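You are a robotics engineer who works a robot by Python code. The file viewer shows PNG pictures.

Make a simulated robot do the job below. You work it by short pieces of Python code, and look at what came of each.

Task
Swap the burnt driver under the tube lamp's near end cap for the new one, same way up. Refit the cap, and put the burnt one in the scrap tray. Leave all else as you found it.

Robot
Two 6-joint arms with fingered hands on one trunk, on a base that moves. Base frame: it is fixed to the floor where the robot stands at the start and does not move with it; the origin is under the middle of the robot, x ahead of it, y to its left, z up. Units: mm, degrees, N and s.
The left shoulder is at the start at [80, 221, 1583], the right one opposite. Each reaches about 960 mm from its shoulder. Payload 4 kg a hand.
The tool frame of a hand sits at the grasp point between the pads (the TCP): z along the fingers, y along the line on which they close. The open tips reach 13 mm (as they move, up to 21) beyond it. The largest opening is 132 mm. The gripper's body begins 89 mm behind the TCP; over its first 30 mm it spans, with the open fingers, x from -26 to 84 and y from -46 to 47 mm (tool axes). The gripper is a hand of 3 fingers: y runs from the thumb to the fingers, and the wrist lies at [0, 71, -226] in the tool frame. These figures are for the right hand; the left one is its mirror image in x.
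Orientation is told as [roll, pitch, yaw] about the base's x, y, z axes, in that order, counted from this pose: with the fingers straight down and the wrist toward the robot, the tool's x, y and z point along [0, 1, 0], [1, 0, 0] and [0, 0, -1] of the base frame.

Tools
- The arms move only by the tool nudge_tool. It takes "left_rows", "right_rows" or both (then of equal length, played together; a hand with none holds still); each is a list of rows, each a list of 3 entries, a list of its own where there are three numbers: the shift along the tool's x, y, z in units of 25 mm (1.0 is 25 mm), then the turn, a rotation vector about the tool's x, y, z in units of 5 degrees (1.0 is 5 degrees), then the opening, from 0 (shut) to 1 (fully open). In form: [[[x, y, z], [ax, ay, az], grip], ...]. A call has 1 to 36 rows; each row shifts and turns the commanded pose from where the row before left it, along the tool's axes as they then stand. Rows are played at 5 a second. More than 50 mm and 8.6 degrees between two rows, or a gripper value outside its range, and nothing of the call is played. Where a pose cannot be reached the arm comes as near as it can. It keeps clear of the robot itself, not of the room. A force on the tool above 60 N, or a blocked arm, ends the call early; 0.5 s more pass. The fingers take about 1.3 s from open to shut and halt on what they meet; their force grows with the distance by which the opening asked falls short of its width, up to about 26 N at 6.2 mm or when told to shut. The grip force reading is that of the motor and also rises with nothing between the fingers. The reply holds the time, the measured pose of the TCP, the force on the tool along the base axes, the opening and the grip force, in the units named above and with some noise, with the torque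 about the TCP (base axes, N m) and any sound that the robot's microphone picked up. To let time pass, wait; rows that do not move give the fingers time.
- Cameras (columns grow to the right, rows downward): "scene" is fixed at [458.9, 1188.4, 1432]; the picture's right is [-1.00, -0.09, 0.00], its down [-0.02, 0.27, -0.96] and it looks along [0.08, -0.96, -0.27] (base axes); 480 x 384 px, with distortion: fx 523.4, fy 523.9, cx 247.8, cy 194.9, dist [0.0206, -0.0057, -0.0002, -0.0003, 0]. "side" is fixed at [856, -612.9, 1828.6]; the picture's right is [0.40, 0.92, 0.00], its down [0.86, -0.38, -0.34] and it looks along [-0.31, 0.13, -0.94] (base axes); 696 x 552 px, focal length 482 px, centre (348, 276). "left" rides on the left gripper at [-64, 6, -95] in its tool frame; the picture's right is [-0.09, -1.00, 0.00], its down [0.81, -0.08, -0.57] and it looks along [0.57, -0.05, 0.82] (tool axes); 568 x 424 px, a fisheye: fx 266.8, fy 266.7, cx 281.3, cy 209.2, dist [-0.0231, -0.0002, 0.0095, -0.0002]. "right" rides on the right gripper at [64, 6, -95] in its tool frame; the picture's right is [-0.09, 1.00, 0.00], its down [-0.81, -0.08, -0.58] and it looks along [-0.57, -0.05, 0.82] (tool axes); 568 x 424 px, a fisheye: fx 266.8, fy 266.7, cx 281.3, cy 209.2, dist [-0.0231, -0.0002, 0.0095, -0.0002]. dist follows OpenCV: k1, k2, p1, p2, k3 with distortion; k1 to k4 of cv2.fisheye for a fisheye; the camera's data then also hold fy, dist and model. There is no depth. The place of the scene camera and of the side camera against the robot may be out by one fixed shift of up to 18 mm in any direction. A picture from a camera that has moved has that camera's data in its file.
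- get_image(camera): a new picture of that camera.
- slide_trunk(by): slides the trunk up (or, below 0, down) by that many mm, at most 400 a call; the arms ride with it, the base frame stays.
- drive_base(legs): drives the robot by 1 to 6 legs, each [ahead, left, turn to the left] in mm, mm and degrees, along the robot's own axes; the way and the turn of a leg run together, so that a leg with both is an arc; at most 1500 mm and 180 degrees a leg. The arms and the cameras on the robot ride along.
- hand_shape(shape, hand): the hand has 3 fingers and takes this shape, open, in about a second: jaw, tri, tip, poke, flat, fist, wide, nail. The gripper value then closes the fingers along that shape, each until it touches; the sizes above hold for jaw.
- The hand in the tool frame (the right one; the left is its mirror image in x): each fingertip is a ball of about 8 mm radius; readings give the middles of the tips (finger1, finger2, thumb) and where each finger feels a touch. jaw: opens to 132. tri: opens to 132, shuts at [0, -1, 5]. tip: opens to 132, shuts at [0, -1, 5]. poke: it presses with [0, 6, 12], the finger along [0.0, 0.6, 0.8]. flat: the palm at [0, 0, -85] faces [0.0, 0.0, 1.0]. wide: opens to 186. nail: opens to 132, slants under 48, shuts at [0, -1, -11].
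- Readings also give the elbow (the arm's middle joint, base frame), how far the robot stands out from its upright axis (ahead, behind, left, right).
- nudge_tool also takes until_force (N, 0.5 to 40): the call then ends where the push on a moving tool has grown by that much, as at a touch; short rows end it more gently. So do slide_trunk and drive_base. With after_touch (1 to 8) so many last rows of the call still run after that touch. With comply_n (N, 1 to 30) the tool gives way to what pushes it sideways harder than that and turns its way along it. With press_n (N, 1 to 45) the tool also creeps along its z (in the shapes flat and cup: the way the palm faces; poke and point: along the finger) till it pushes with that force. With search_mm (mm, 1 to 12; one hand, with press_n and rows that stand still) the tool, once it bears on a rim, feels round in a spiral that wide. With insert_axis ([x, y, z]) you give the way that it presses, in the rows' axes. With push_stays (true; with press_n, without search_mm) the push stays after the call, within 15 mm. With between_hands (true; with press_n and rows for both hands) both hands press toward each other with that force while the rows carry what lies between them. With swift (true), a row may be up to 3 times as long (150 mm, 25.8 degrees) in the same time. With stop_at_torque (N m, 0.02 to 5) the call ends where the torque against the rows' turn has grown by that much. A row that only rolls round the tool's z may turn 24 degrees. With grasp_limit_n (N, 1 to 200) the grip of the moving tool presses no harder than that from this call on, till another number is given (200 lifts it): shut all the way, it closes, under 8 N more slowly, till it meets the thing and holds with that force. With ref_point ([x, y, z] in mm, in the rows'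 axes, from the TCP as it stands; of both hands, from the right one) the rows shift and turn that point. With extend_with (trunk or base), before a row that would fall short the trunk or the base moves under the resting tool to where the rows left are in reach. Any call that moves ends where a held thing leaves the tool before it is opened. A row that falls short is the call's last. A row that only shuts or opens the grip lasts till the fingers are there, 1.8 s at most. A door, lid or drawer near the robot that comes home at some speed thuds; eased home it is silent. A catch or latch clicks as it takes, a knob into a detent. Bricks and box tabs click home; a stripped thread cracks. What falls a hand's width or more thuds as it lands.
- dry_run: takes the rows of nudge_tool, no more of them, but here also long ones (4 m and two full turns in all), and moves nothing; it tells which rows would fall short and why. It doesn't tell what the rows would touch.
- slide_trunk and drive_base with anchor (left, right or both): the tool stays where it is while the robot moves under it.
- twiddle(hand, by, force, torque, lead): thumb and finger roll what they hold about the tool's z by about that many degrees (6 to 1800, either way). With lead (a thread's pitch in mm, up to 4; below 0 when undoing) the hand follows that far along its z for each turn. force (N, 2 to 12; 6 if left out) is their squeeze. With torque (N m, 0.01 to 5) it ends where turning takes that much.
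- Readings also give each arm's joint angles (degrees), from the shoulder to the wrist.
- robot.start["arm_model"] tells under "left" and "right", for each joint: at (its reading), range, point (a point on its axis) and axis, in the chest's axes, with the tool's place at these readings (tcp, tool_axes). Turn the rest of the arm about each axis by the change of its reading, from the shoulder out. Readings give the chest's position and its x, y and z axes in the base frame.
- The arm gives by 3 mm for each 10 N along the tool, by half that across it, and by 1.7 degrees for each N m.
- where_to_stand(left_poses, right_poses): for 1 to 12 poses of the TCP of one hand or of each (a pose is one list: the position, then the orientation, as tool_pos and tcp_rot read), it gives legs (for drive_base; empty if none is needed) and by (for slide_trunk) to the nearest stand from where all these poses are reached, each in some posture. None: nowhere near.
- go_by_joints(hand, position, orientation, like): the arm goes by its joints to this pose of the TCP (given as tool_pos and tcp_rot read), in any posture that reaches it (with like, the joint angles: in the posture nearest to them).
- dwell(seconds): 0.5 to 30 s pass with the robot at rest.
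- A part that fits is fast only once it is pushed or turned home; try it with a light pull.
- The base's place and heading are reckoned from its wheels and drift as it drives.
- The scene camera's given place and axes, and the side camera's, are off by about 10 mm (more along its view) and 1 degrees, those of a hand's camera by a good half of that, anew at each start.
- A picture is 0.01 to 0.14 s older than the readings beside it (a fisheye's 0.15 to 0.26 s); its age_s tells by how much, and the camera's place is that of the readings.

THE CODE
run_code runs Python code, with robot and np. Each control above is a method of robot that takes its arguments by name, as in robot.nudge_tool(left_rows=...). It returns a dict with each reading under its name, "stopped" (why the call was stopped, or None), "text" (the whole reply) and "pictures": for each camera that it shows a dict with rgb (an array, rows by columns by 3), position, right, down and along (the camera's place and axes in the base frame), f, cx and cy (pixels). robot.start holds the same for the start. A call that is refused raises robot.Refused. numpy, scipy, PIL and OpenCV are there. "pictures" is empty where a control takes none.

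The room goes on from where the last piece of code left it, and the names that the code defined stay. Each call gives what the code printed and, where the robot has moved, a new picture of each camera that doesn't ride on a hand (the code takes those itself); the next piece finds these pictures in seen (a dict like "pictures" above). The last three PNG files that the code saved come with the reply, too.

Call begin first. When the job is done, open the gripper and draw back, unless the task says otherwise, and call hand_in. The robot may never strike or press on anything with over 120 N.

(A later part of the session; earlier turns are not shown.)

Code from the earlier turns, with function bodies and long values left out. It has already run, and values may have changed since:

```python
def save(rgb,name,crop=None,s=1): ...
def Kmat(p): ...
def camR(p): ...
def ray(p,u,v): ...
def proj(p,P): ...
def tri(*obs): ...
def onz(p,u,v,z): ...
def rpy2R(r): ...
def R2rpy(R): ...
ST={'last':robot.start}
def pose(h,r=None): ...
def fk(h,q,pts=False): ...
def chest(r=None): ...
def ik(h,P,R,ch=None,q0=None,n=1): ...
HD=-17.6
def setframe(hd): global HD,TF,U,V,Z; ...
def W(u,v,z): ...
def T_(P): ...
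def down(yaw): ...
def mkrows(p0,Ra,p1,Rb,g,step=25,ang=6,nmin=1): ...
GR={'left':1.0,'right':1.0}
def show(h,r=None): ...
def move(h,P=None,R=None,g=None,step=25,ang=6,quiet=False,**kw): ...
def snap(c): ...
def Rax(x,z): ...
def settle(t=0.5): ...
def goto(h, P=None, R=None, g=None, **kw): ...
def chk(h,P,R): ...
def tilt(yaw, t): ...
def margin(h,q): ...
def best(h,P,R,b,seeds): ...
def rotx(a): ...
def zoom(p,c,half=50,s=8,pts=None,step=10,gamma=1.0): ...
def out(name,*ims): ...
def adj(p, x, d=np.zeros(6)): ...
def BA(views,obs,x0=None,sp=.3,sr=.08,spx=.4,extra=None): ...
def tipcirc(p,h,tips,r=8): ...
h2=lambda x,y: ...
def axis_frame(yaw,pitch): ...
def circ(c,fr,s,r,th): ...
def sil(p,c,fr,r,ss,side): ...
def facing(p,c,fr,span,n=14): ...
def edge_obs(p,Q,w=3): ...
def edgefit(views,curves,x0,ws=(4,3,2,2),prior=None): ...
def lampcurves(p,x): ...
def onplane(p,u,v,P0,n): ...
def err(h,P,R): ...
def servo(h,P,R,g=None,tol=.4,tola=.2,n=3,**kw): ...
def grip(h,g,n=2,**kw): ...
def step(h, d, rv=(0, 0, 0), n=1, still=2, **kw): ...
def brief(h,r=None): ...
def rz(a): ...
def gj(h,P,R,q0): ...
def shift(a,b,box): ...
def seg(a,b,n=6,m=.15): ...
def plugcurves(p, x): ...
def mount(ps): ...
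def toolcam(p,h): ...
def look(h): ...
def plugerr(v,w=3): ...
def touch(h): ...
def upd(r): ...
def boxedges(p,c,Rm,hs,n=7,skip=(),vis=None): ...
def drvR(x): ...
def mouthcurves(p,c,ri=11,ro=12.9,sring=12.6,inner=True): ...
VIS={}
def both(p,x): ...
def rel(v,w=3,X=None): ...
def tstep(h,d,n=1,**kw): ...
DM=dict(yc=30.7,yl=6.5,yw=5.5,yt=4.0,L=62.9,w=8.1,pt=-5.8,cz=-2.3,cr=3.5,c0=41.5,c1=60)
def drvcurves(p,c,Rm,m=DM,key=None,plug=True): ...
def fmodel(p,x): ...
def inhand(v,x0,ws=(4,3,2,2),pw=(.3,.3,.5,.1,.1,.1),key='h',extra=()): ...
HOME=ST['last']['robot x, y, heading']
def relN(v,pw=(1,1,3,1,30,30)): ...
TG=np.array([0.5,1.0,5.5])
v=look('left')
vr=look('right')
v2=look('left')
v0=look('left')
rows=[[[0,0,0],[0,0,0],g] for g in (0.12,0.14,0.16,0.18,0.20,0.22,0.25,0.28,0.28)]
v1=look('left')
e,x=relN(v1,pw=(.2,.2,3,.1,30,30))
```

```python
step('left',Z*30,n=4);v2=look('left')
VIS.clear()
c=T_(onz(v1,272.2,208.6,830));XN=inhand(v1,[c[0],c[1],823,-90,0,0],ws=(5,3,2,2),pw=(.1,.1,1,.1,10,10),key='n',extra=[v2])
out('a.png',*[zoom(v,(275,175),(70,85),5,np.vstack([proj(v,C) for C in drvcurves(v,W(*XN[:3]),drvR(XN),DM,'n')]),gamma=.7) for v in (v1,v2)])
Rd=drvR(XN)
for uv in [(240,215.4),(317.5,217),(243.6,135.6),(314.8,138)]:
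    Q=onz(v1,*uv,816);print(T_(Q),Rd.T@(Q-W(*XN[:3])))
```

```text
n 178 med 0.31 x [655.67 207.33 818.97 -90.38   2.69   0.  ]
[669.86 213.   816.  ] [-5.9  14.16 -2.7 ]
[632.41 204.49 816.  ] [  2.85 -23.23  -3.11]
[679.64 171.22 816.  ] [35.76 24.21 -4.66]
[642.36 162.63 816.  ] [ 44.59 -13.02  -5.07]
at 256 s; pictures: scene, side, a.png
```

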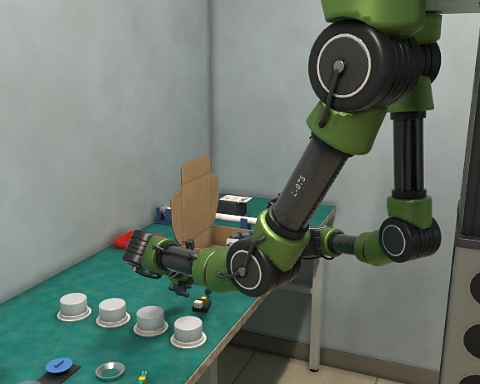

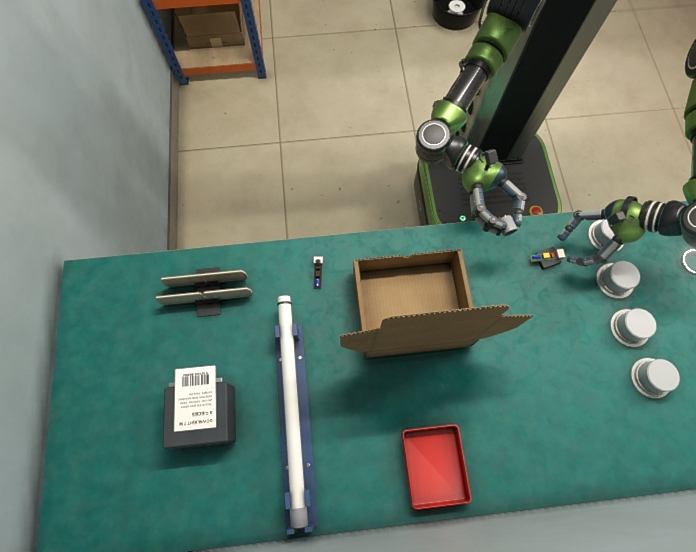

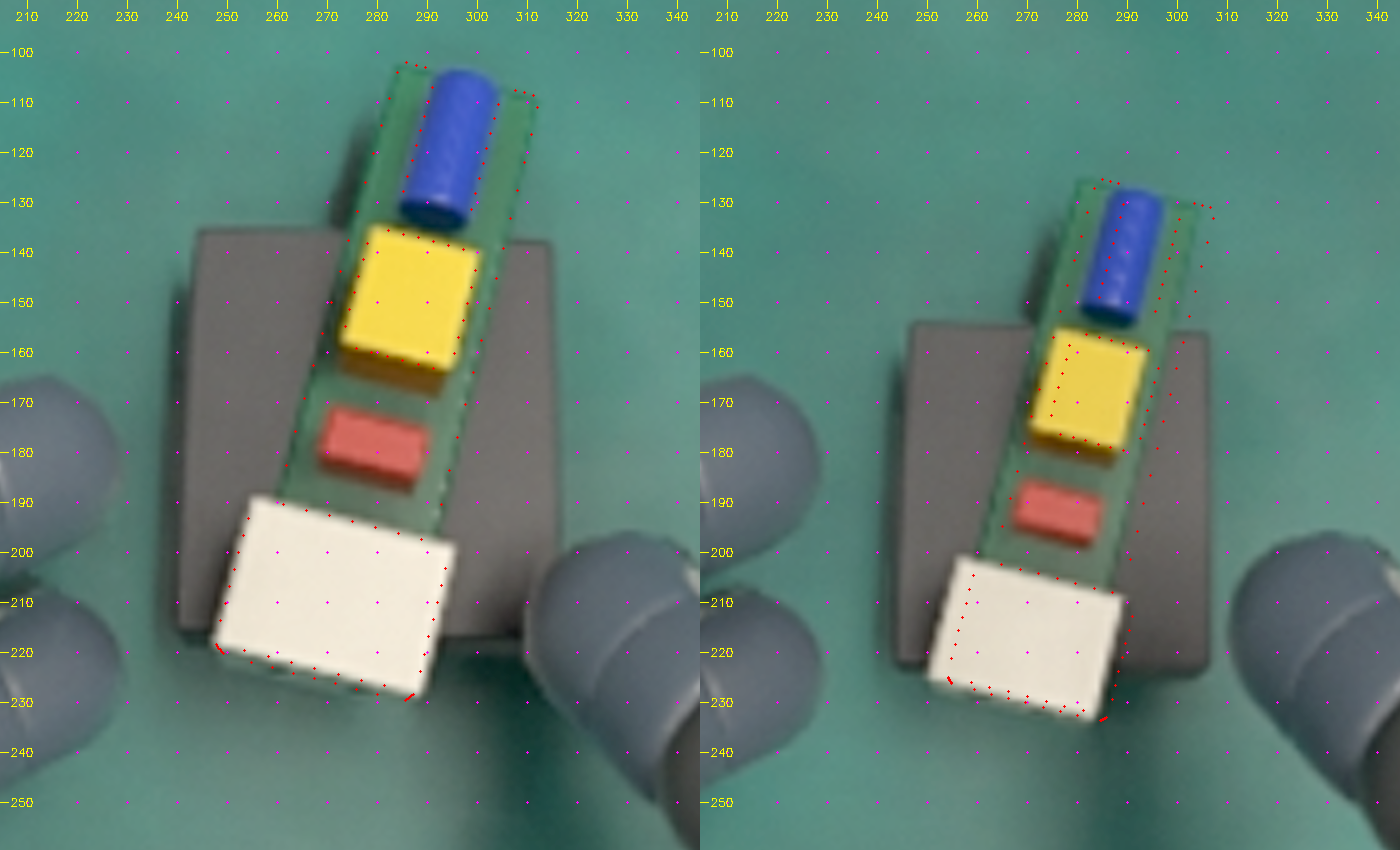

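```python
VIS.clear()
def flat(v,x0,ws=(5,3,2,2),z=823,key='n'):
    x0=np.array(x0,float);x0[2]=z;x0[4:]=0
    return inhand(v,x0,ws=ws,pw=(.1,.1,5,.1,30,30),key=key)
xa=flat(v1,XN);xb=flat(v2,XN)
XN=(xa+xb)/2
step('right',W(-25,-50,0),n=4)
grip('left',0,4,grasp_limit_n=6);touch('left')
tip=W(*XN[:3])+drvR(XN)@np.array([62.9,0,0]);print(T_(tip))
RN=pose('left')[1]
ball=tip-V*14+Z*(-1.5)
Ptcp=ball-RN@np.array([12,8,5.])
if chk('left',Ptcp+Z*35,RN):
    goto('left',Ptcp+Z*35,RN,step=12)
    goto('left',Ptcp+Z*15,RN,step=6,until_force=2)
    v=look('left');vr=look('right')
    out('a.png',zoom(v,(275,260),(90,110),4,gamma=.7),zoom(vr,proj(vr,tip),50,7,gamma=.8))
```

```text
n 115 med 0.28 x [655.42 208.34 822.97 -90.1    0.     0.  ]
n 114 med 0.24 x [657.46 208.55 823.01 -90.15   0.     0.  ]
tips [[-11.9, 4.1, 4.2], [12.6, 3.3, 4.7], [-0.2, -4.4, 2.1]] touch None w 0.0 gf 6.0
[656.31 145.55 822.99]
left t 261.8 uvz [649.45 123.87 868.7 ] rpy [-44.7  -0.3  -8.5] F(uvz) [-0.8  -0.46  0.  ] Tq [-0.01 -0.01 -0.04] w 0.0 gf 5.7 q [-27.7  27.4   0.   56.   55.4 -96.6  20.4] STOP: None
left t 263.8 uvz [649.01 126.88 849.2 ] rpy [-44.7  -0.3  -8.5] F(uvz) [-0.58 -0.5  -0.4 ] Tq [-0.01  0.01  0.01] w 0.0 gf 6.3 q [-27.5  28.4   0.   50.9  55.  -94.4  16.9] STOP: None
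at 265 s; pictures: scene, side, a.png
```

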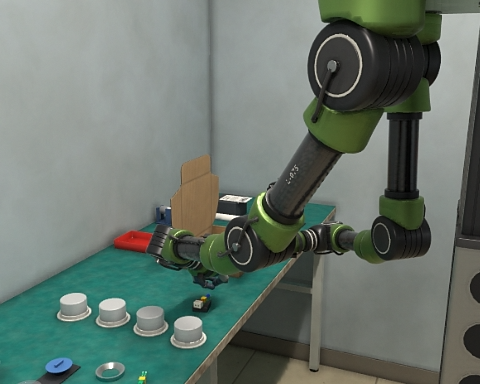

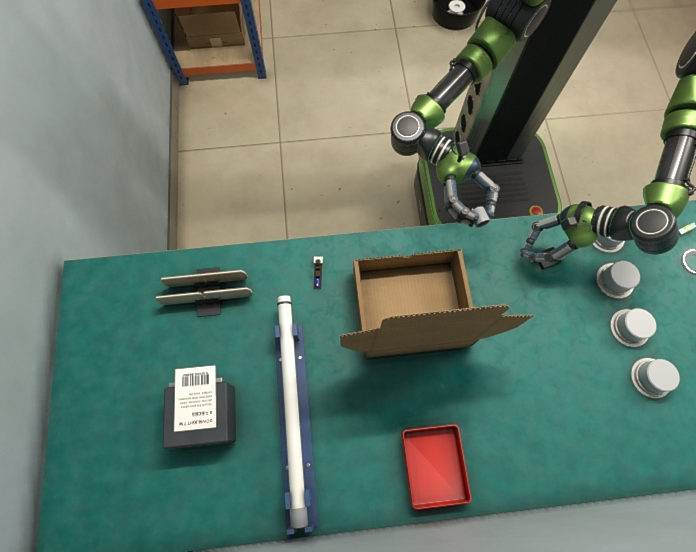

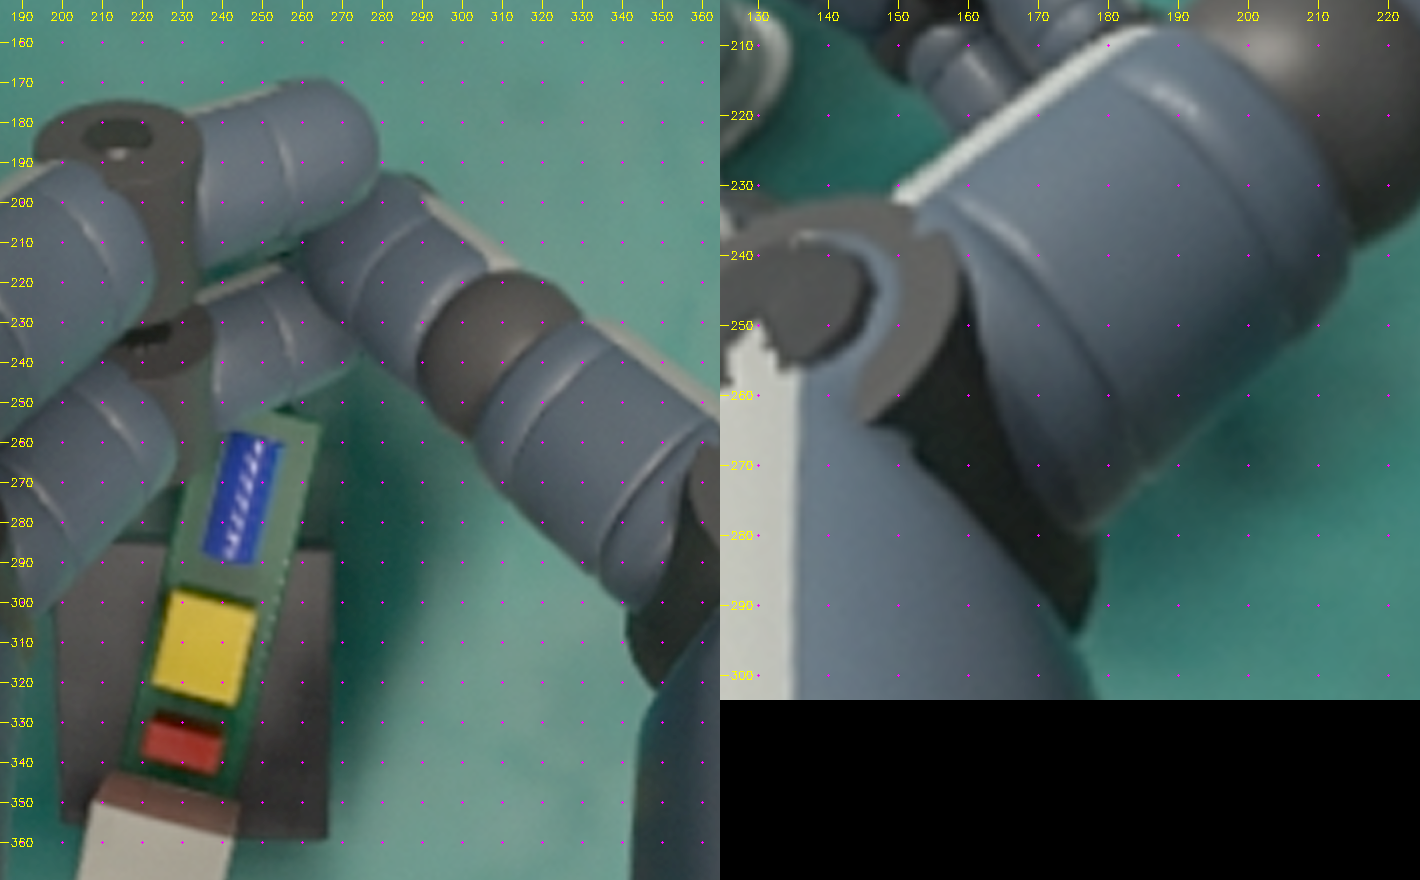

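```python
step('left',W(5,-1,0))
step('left',-Z*15,n=8,until_force=1.5);brief('left');v0=look('left');touch('left')
step('left',W(1,8,0),n=6,until_force=2);brief('left');v1=look('left');touch('left')
out('a.png',*[zoom(v,(255,290),(80,100),4,gamma=.7) for v in (v0,v1)])
```

```text
[653.9 124.3 833.5] F [ 0.2  0.1 -0.2] Tq [-0.01 -0.    0.  ] w 0.0 None []
tips [[-11.9, 4.1, 4.2], [12.6, 3.3, 4.7], [0.0, -3.7, 2.9]] touch None w 0.0 gf 6.0
[657.2 132.  834.2] F [ 0.1 -0.1  0.1] Tq [0.   0.02 0.01] w 0.0 None []
tips [[-11.9, 4.1, 4.2], [12.6, 3.3, 4.7], [0.0, -3.7, 2.9]] touch None w 0.0 gf 5.9
at 271 s; pictures: scene, side, a.png
```

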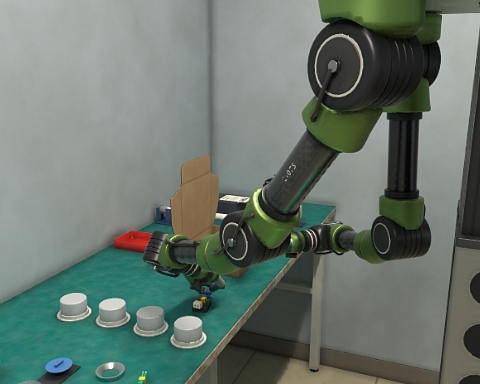

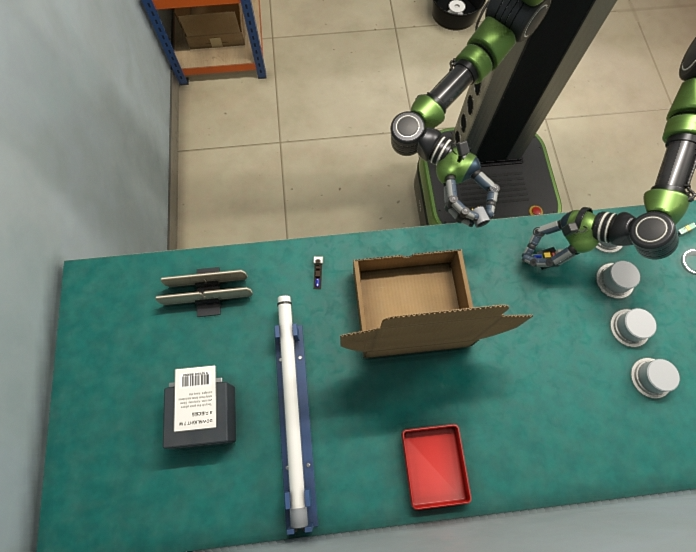

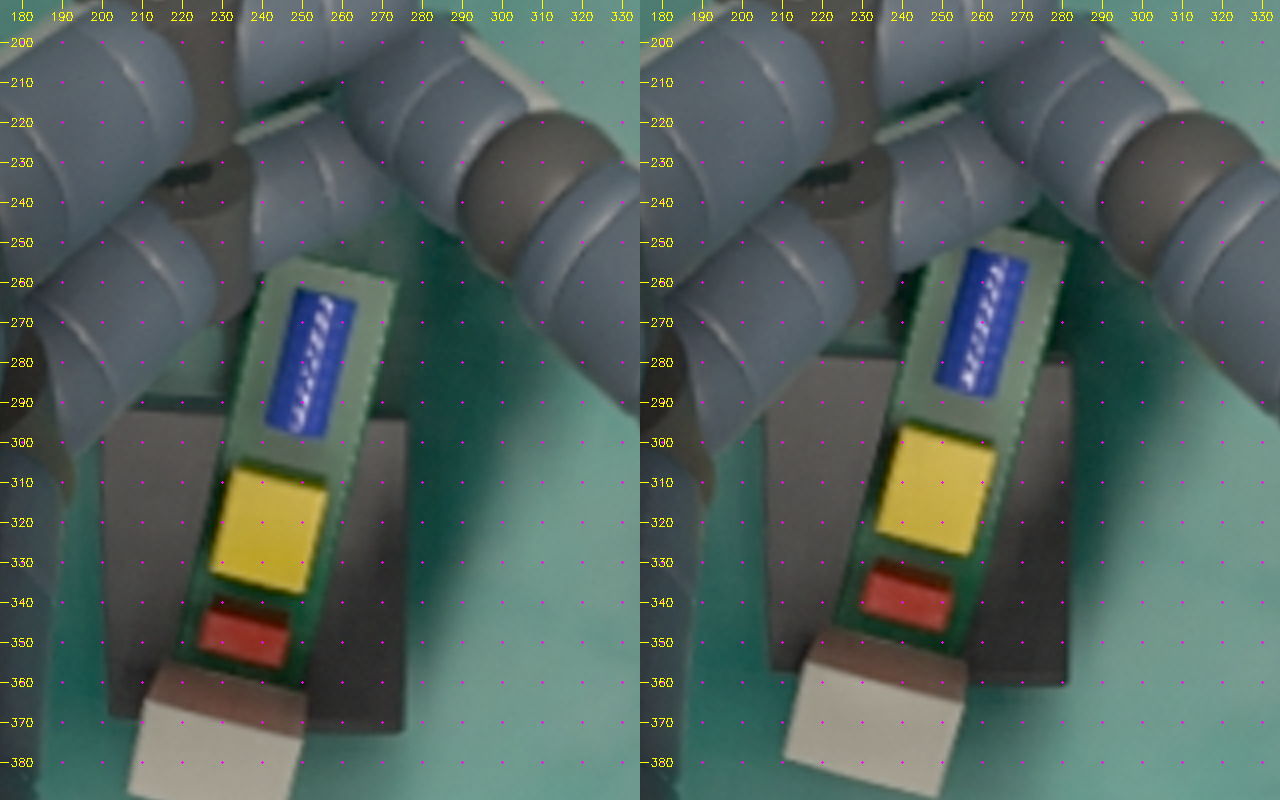

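```python
step('left',W(1.5,5,0),n=5,until_force=2);brief('left');v0=look('left')
step('left',W(1.5,4.5,0),n=5,until_force=2);brief('left');v1=look('left');touch('left')
out('a.png',*[zoom(v,(255,295),(80,100),4,gamma=.7) for v in (v0,v1)])
```

```text
[657.4 138.7 833.8] F [ 0.1 -0.4  0. ] Tq [ 0.02 -0.    0.01] w 0.0 None []
[657.8 144.1 834.2] F [ 0.3 -0.2 -0.4] Tq [-0.03 -0.01  0.02] w 0.0 None []
tips [[-11.9, 4.1, 4.2], [12.6, 3.3, 4.7], [0.0, -3.7, 2.9]] touch None w 0.0 gf 5.6
at 275 s; pictures: scene, side, a.png
```

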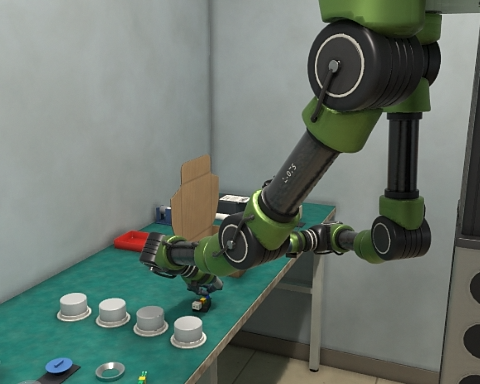

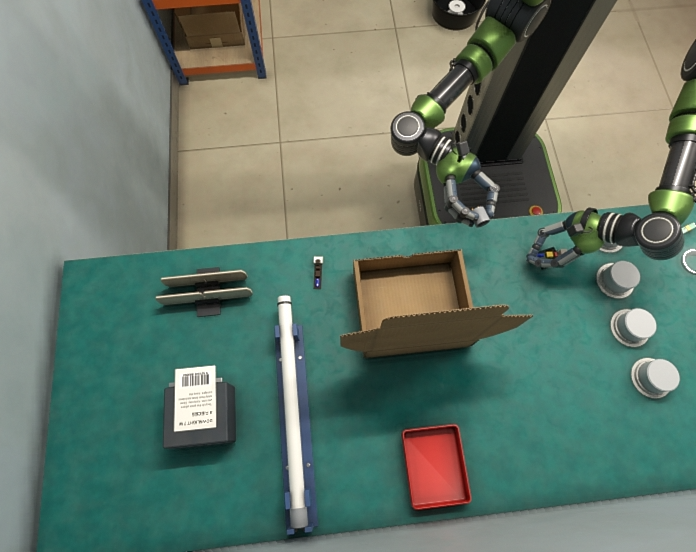

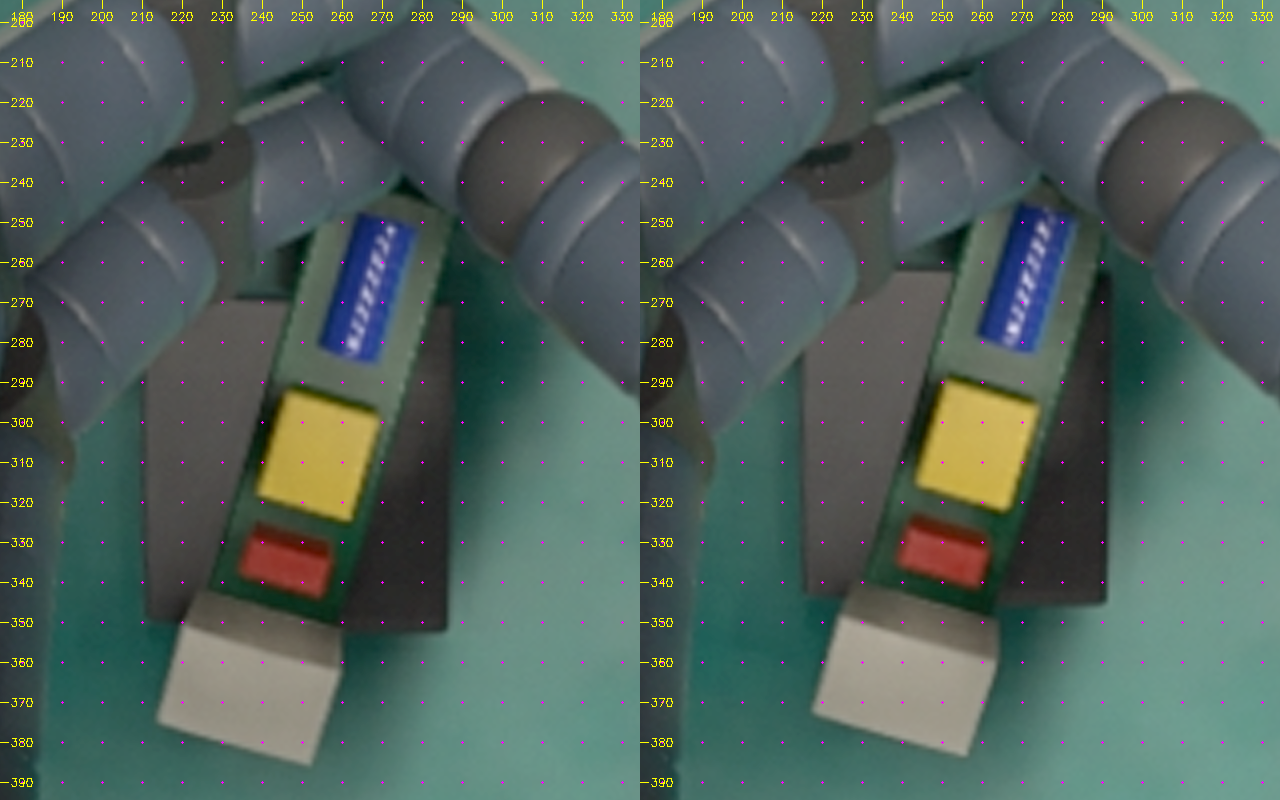

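```python
step('left',W(0,-2,0));step('left',W(-3,0,0))
step('left',W(0,5.5,0),n=5,until_force=2);brief('left');v0=look('left')
step('left',W(0,-5,0),n=2);step('left',Z*35,n=5)
grip('left',0.28,3)
goto('left',W(655,240,865),RN,step=12);v1=look('left')
c=T_(onz(v1,273,185,830))
out('a.png',zoom(v0,(255,295),(80,100),4,gamma=.7),zoom(v1,(275,170),(80,80),5,gamma=.7))
```

```text
[655.2 146.  833.7] F [-0.1 -0.   0. ] Tq [-0.02 -0.04  0.04] w 0.0 None []
left t 286.1 uvz [655.88 240.16 863.9 ] rpy [-44.7  -0.3  -8.5] F(uvz) [-0.81 -1.1   0.  ] Tq [ 0.01 -0.01 -0.01] w 35.7 gf 0.0 q [ -15.6   20.     0.    66.8   53.4 -108.3   15.9] STOP: None
at 287 s; pictures: scene, side, a.png
```

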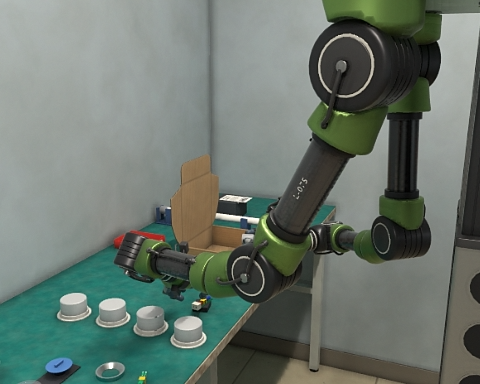

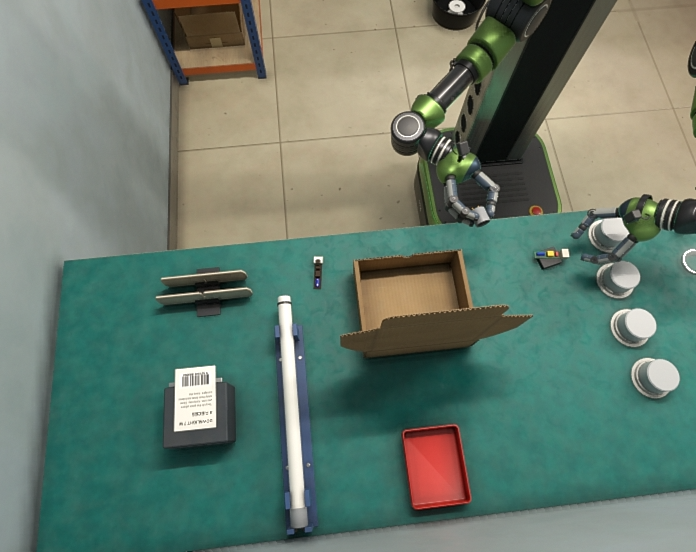

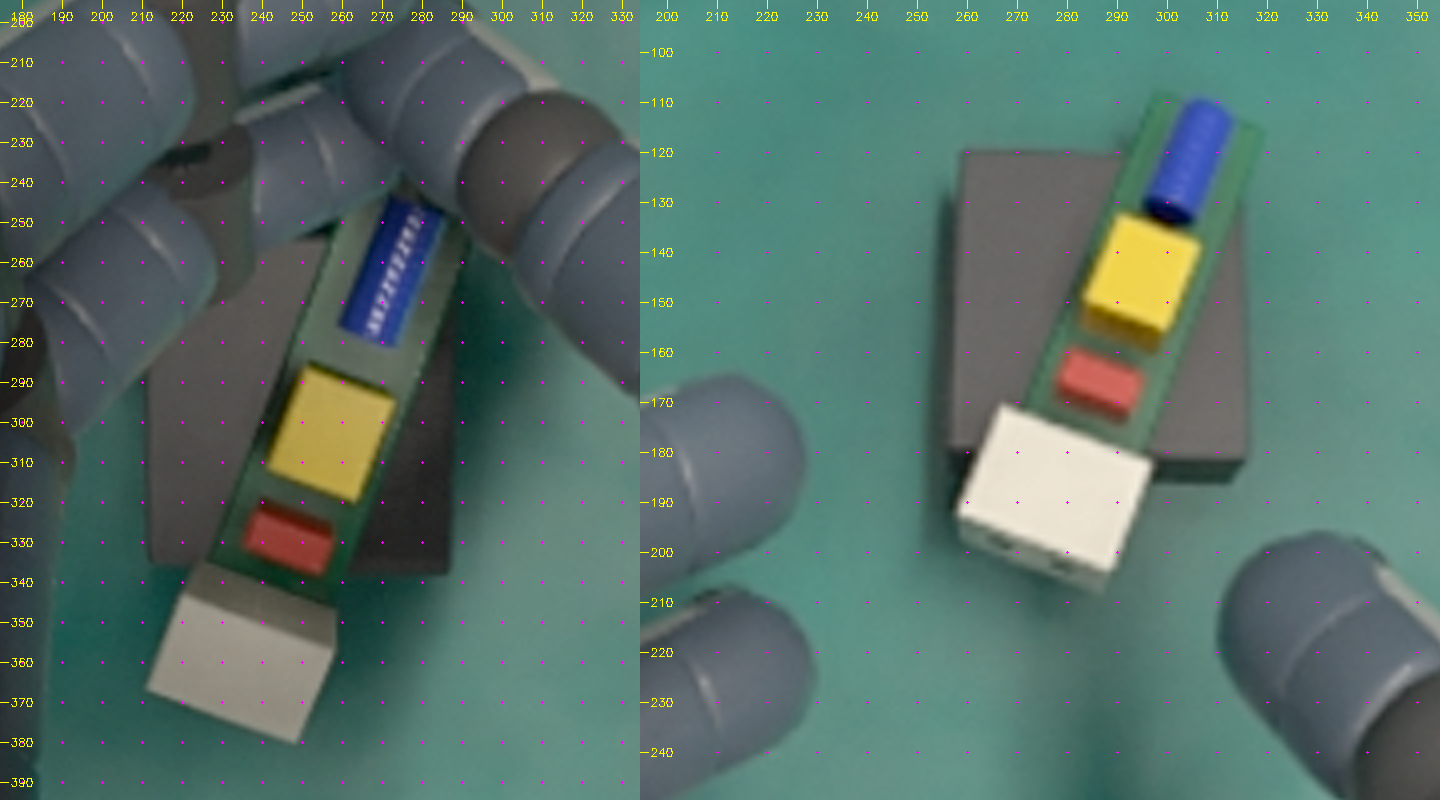

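```python
VIS.clear()
c=T_(onz(v1,277.8,187,830));XN=flat(v1,[c[0],c[1],823,-97,0,0])
Rd=drvR(XN)
for uv in [(256.2,179),(316,181),(258.6,119.6)]:
    Q=onz(v1,*uv,816);print(T_(Q),Rd.T@(Q-W(*XN[:3])))
RN=tilt(XN[3]+90,45);cN=W(*XN[:3]);c0=T_(ST['last']['chest position']);print(c0)
for b in [c0,c0+[0,0,60],c0+[0,100,0],c0+[40,100,40]]:
    print(b,[ (lambda q,e:(q.round(0).tolist(),round(e,1)))(*ik('left',cN-RN@np.array([0,1,d])+Z*h,RN,(W(*b),chest()[1]))) for d,h in((5,0),(30,0),(5,30))])
```

```text
n 120 med 0.14 x [657.29 217.93 823.01 -97.26   0.     0.  ]
[671.76 212.46 816.  ] [ 3.6  15.05 -7.01]
[634.65 204.15 816.  ] [ 16.53 -20.72  -7.01]
[681.36 170.87 816.  ] [43.65 29.82 -7.01]
[ 134.44  331.57 1422.4 ]
[ 134.44  331.57 1422.4 ] [([-18.0, 38.0, 0.0, 29.0, 43.0, -106.0, -8.0], np.float64(0.0)), ([-16.0, 34.0, 0.0, 40.0, 44.0, -112.0, -5.0], np.float64(0.0)), ([-18.0, 34.0, 0.0, 43.0, 46.0, -112.0, -1.0], np.float64(0.0))]
[ 134.44  331.57 1482.4 ] [([-19.0, 42.0, 0.0, 12.0, 42.0, -92.0, -16.0], np.float64(20.4)), ([-17.0, 44.0, 0.0, 12.0, 41.0, -96.0, -17.0], np.float64(10.8)), ([-18.0, 44.0, 0.0, 12.0, 42.0, -96.0, -15.0], np.float64(7.2))]
[ 134.44  431.57 1422.4 ] [([-28.0, 48.0, 0.0, 12.0, 47.0, -91.0, -7.0], np.float64(16.3)), ([-26.0, 49.0, 0.0, 12.0, 47.0, -95.0, -8.0], np.float64(6.0)), ([-27.0, 50.0, 0.0, 12.0, 48.0, -95.0, -6.0], np.float64(4.6))]
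[ 174.44  431.57 1462.4 ] [([-29.0, 44.0, 0.0, 12.0, 48.0, -88.0, -9.0], np.float64(14.4)), ([-27.0, 45.0, 0.0, 12.0, 47.0, -92.0, -10.0], np.float64(3.2)), ([-29.0, 46.0, 0.0, 12.0, 48.0, -92.0, -8.0], np.float64(1.4))]
at 287 s; pictures: none, as the robot has not moved
```

```python
P=cN-RN@np.array([0,1,28])
if chk('left',P,RN):
    goto('left',P,RN,step=8,ang=3)
    TG=np.array([0.3,1.0,4.8])
    def relN(v):
        x=flat(v,XN,ws=(4,2,2));P,R=v['tcp'];e=R.T@(W(*x[:3])-P);print('plug in tool',e,'yaw in tool',x[3]+90-(R2rpy(R)[2]-HD));return e,x
    v=look('left');e,x=relN(v)
    tstep('left',e-TG-[0,0,9],n=4,until_force=3);brief('left');v=look('left');e,x=relN(v)
    tstep('left',e-TG,n=4,until_force=2);brief('left');v=look('left');e,x=relN(v);show('left')
    out('a.png',zoom(v,(275,165),(80,85),5,np.vstack([proj(v,C) for C in drvcurves(v,W(*x[:3]),drvR(x),DM,'n')]),gamma=.8))
```

```text
left t 289.2 uvz [659.92 239.03 843.  ] rpy [-45.1   0.3 -25. ] F(uvz) [-0.47  0.48  0.2 ] Tq [ 0.   -0.04  0.02] w 35.7 gf 0.0 q [ -16.2   33.4    0.    41.3   44.1 -112.6   -4.6] STOP: None
n 124 med 0.17 x [658.08 218.36 823.   -97.43   0.     0.  ]
plug in tool [-0.25  1.12 28.67] yaw in tool 0.07327154500542932
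[657.6 227.5 834. ] F [-0.3  0.1  0.1] Tq [-0.02  0.03  0.  ] w 35.7 None []
n 121 med 0.27 x [657.63 217.02 823.06 -97.51   0.     0.  ]
plug in tool [ 0.72  1.37 15.08] yaw in tool -0.014533917866543788
[658.2 219.9 824.7] F [ 0.3  0.1 -0. ] Tq [-0.01  0.02  0.  ] w 35.7 None []
n 116 med 0.27 x [658.09 217.39 821.59 -97.34   0.     0.  ]
plug in tool [0.37 0.31 3.88] yaw in tool 0.05805353158879356
left t 293.4 uvz [658.12 219.89 824.6 ] rpy [-45.    0.3 -25. ] F(uvz) [-0.5   0.58 -0.5 ] Tq [-0.01 -0.07 -0.01] w 35.7 gf 0.1 q [ -18.    37.5    0.    30.6   43.5 -106.6   -8. ] STOP: None
at 293 s; pictures: scene, side, a.png
```

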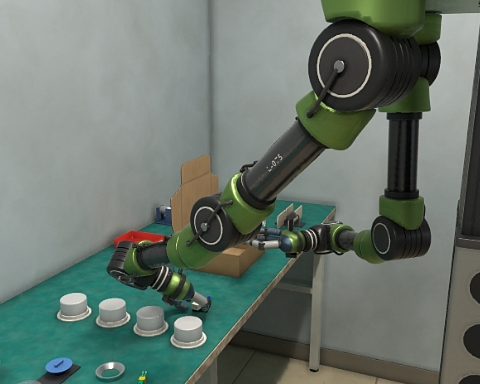

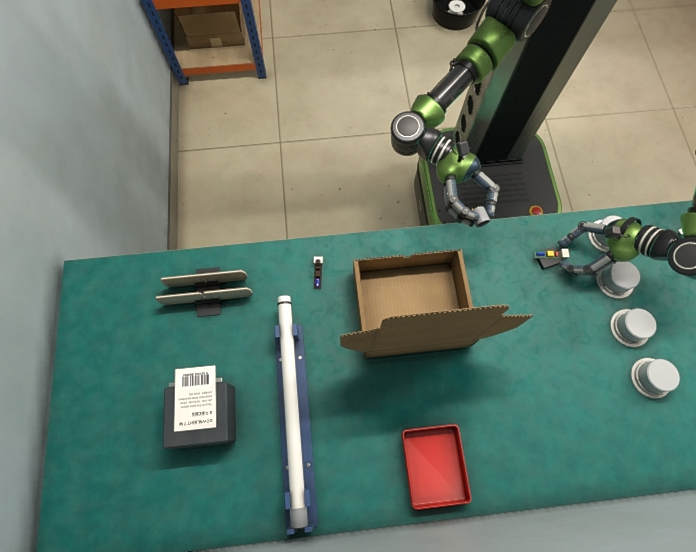

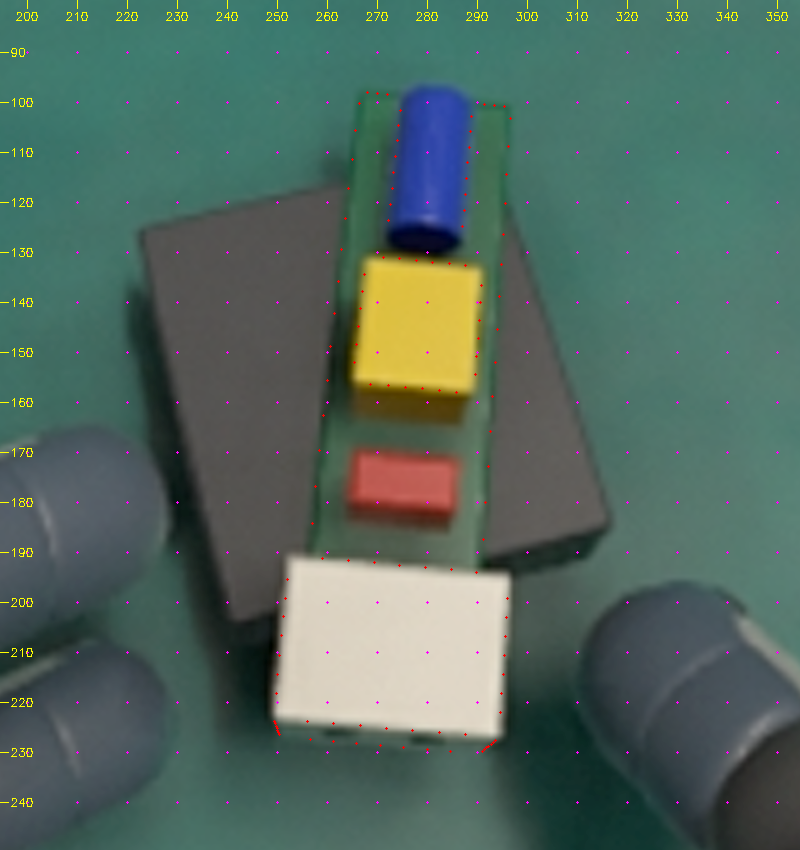

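```python
tstep('left',[0,-.6,-1.1])
grip('left',0,6,grasp_limit_n=6);brief('left');touch('left');v0=look('left')
tc=np.array(ST['last'].get('left_touch'));ok=len(tc)==3 and np.abs(tc[:,1]).max()<14;print(ok)
vs=[v0]
if ok:
    step('left',Z*5,n=3);brief('left');touch('left');vs.append(look('left'))
    step('left',Z*15,n=4);brief('left');touch('left');vs.append(look('left'))
out('a.png',*[zoom(v,(275,165),(60,85),4,gamma=.8) for v in vs])
```

```text
[657.2 221.2 826.4] F [-0.   0.1  0.2] Tq [-0.03  0.03  0.  ] w 14.4 None []
tips [[-12.3, 14.6, 4.7], [11.8, 14.4, 5.6], [0.2, -17.0, 4.2]] touch [[-9.4, 10.3, 5.7], [11.1, 9.2, 6.4], [0.6, -9.8, 4.5]] w 14.4 gf 6.1
True
[657.4 220.5 832.4] F [ 0.  -0.1 -0.1] Tq [-0.02 -0.01  0.02] w 14.3 None []
tips [[-12.3, 14.6, 4.7], [11.8, 14.4, 5.6], [0.2, -17.0, 4.2]] touch [[-8.8, 10.2, 5.8], [11.1, 8.7, 6.0], [-0.7, -9.7, 3.8]] w 14.3 gf 6.2
[657.5 219.9 846.4] F [-0.1  0.4 -0.2] Tq [0.04 0.01 0.01] w 13.3 None []
tips [[-12.3, 14.6, 4.7], [11.9, 13.6, 6.5], [-0.2, -17.1, 5.3]] touch [[-8.8, 9.2, 6.2], [11.1, 7.9, 6.5], [-0.3, -10.4, 5.4]] w 13.3 gf 6.1
at 300 s; pictures: scene, side, a.png
```

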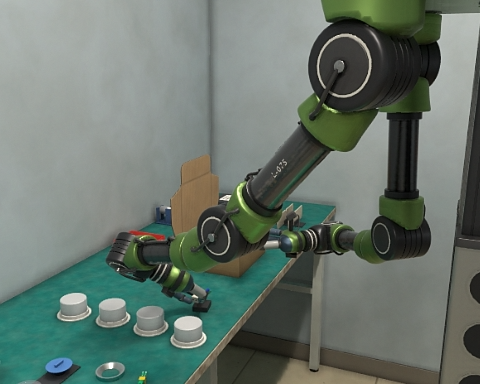

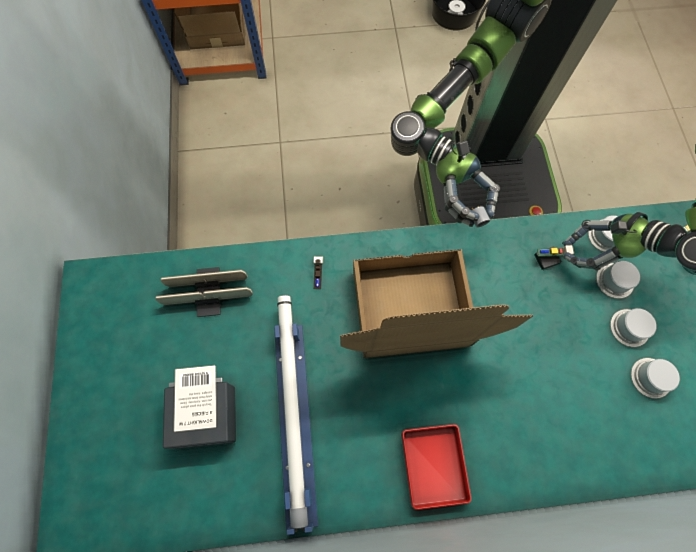

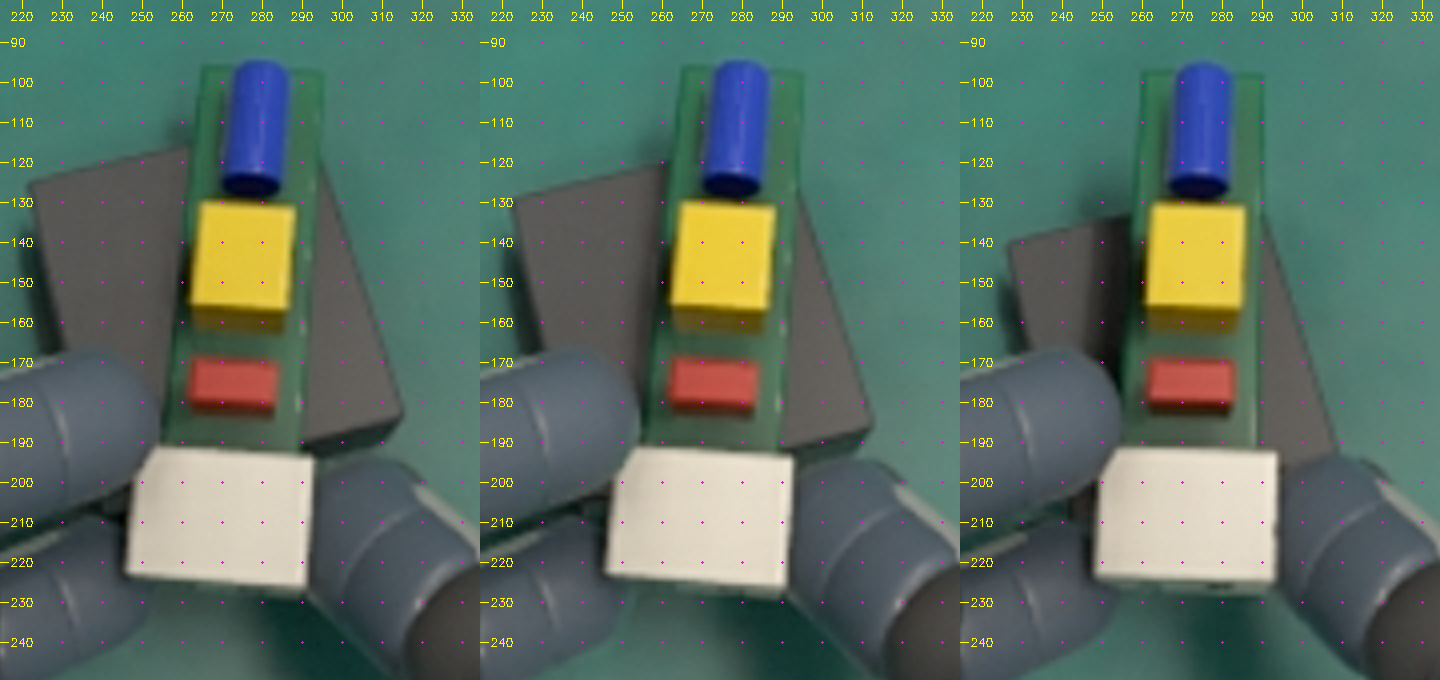

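```python
va=look('left')
for i in range(3):
    settle(3);vb=look('left');print('tip',shift(va,vb,(262,90,290,165)),'plug',shift(va,vb,(255,186,297,230)));touch('left')
```

```text
tip [0.29 0.84] plug [-1.16  0.25]
tips [[-12.3, 14.6, 4.7], [12.1, 13.5, 5.1], [0.6, -17.2, 4.1]] touch [[-8.1, 10.2, 5.7], [11.3, 8.4, 4.3], [0.0, -9.6, 3.5]] w 14.2 gf 5.9
tip [0.84 0.81] plug [-1.06  0.36]
tips [[-12.3, 14.6, 4.7], [12.1, 13.5, 5.1], [0.6, -17.2, 4.1]] touch [[-8.1, 9.0, 5.8], [11.0, 8.8, 6.2], [0.2, -10.1, 4.2]] w 14.1 gf 6.4
tip [0.82 0.81] plug [-1.07  0.34]
tips [[-12.3, 14.6, 4.7], [12.1, 13.5, 5.1], [0.6, -17.2, 4.1]] touch [[-7.7, 9.9, 5.7], [11.1, 8.6, 6.4], [0.0, -10.5, 4.2]] w 14.1 gf 6.1
at 312 s; pictures: scene, side
```

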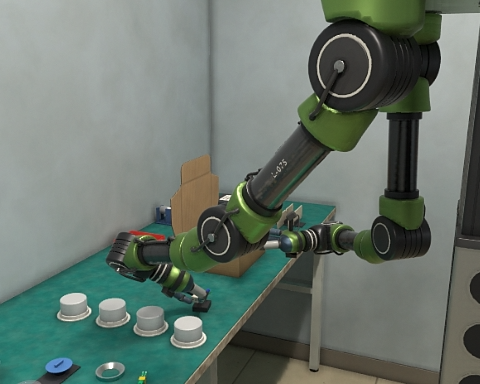

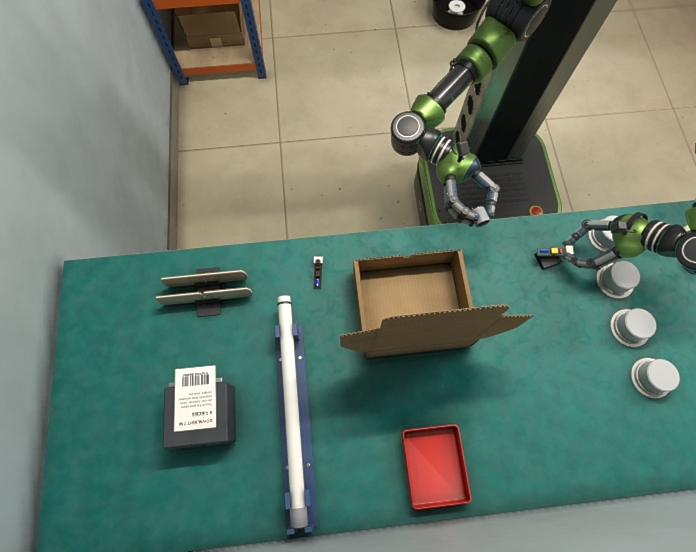

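```python
ok=True
for P,R in [(W(657,215,870),tilt(20,45)),(W(650,230,915),tilt(60,45)),(W(640,320,915),tilt(90,45))]:
    if ok and chk('left',P,R):
        r=goto('left',P,R,step=12,ang=3);touch('left');ok=not r['stopped']
    else: ok=False
va=look('left');print(ok)
out('a.png',zoom(va,(275,165),(60,85),4,gamma=.8))
```

```text
left t 314.5 uvz [654.8  215.48 870.4 ] rpy [-45.3   0.2   2.2] F(uvz) [ 0.22 -0.35  0.  ] Tq [ 0.03  0.02 -0.01] w 14.1 gf 5.3 q [-18.7  15.6   0.   73.7  57.  -98.4  26.3] STOP: None
tips [[-12.3, 14.6, 4.7], [12.1, 13.5, 5.1], [0.6, -17.2, 4.1]] touch [[-8.0, 9.9, 6.3], [11.4, 9.2, 4.5], [0.3, -9.5, 4.2]] w 14.1 gf 5.3
left t 318.4 uvz [650.87 232.49 916.6 ] rpy [-45.2  -0.1  42.9] F(uvz) [ 0.2   0.38 -0.3 ] Tq [-0.01 -0.   -0.01] w 13.8 gf 3.9 q [-27.8  -0.8   0.  101.8  45.7 -65.2  65.7] STOP: None
tips [[-12.0, 15.0, 5.5], [12.3, 14.8, 6.2], [0.6, -17.2, 4.1]] touch [[-7.7, 10.2, 7.5], [11.1, 9.1, 5.6], [-0.2, -9.2, 4.1]] w 13.8 gf 3.9
left t 321.4 uvz [638.96 317.99 915.  ] rpy [-44.8  -0.4  72.4] F(uvz) [-0.4   0.92  0.1 ] Tq [0.01 0.   0.01] w 13.9 gf 4.4 q [-30.9 -10.6   0.  111.7  20.8 -47.4  98. ] STOP: None
tips [[-11.5, 14.7, 5.5], [12.0, 14.3, 5.2], [0.6, -17.2, 4.1]] touch [[-8.4, 9.3, 6.5], [11.5, 7.8, 4.8], [-0.4, -9.8, 4.0]] w 13.9 gf 4.4
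True
at 322 s; pictures: scene, side, a.png
```

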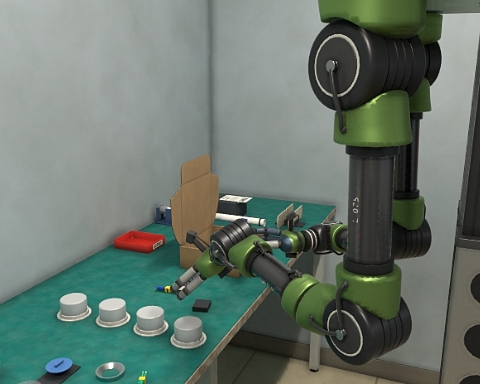

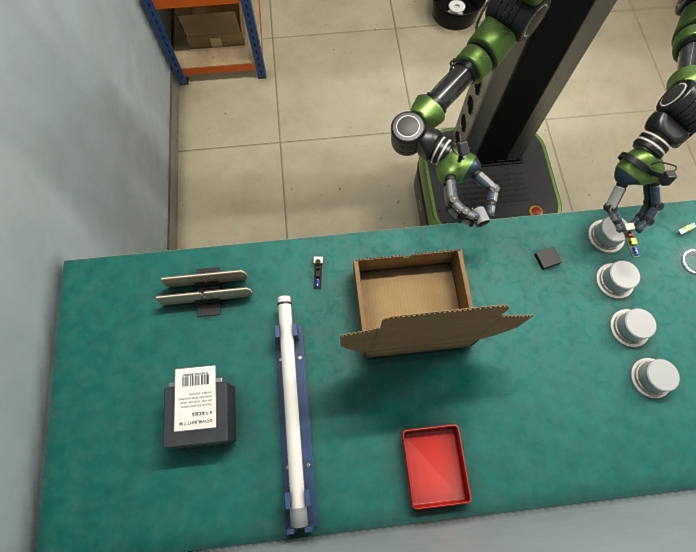

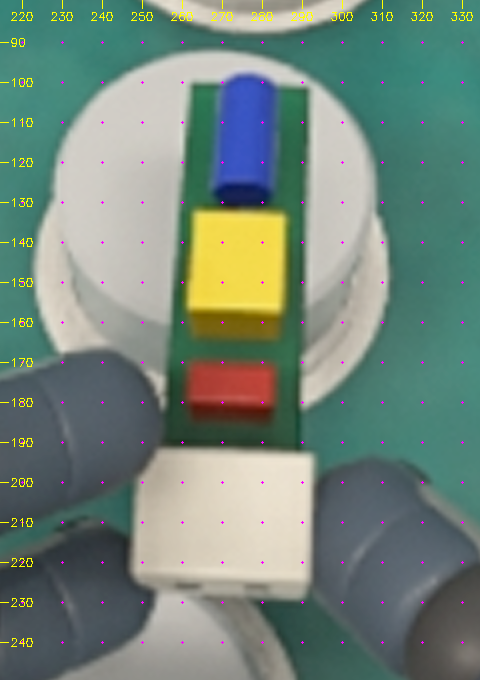

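```python
grip('left',0,4,grasp_limit_n=8);touch('left');vb=look('left');print('tip',shift(va,vb,(262,95,290,165)))
cur=ST['last']['robot x, y, heading'];dx,dy=HOME[0]-cur[0],HOME[1]-cur[1];a=np.radians(cur[2])
leg=[dx*np.cos(a)+dy*np.sin(a),-dx*np.sin(a)+dy*np.cos(a),0];print(leg)
r=upd(robot.drive_base(legs=[leg]));print(r['stopped'],r['robot x, y, heading']);settle();show('left');show('right');touch('left');touch('right')
vc=look('left');print('tip',shift(vb,vc,(266,125,286,165)));vr=look('right')
save(vc['rgb'],'a.png',None,2);save(vr['rgb'],'b.png',None,2)
```

```text
tips [[-11.5, 14.7, 5.5], [11.9, 14.5, 5.7], [0.6, -17.2, 4.1]] touch [[-7.8, 8.8, 7.0], [11.3, 7.3, 5.8], [0.0, -10.2, 3.9]] w 13.7 gf 5.4
tip [ 0.72 -0.27]
[np.float64(-21.12143003294929), np.float64(-681.5345077054891), 0]
None [-12.5, -373.6, -19.3]
left t 327.8 uvz [ 611.57 -378.5   914.4 ] rpy [-44.8  -0.3  71.8] F(uvz) [ 0.03 -0.41  0.  ] Tq [ 0.01 -0.04  0.01] w 13.0 gf 5.7 q [-30.8 -10.7   0.  111.6  20.8 -47.3  98. ] STOP: None
right t 327.8 uvz [ 560.97 -689.24  941.6 ] rpy [ 90.1   0.  -96.8] F(uvz) [ 1.04 -0.3  -0.7 ] Tq [-0.02 -0.04  0.01] w 23.0 gf 18.0 q [  49.8  -12.9    0.    90.8   87.6 -101.9  -12.4] STOP: None
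tips [[-12.0, 12.4, 3.8], [12.4, 15.5, 6.0], [-0.2, -15.9, 3.7]] touch [[-6.5, 11.2, 8.2], [11.1, 8.6, 5.4], [0.7, -8.8, 4.4]] w 13.0 gf 5.7
tips [[12.7, 15.2, 4.0], [-11.9, 19.5, 5.2], [0.0, -20.3, 3.2]] touch [[8.0, 11.1, 3.4], [-10.7, 13.9, 4.9], [-0.3, -14.2, 3.2]] w 23.0 gf 18.0
tip [-3.21  5.57]
at 329 s; pictures: scene, side, a.png, b.png
```

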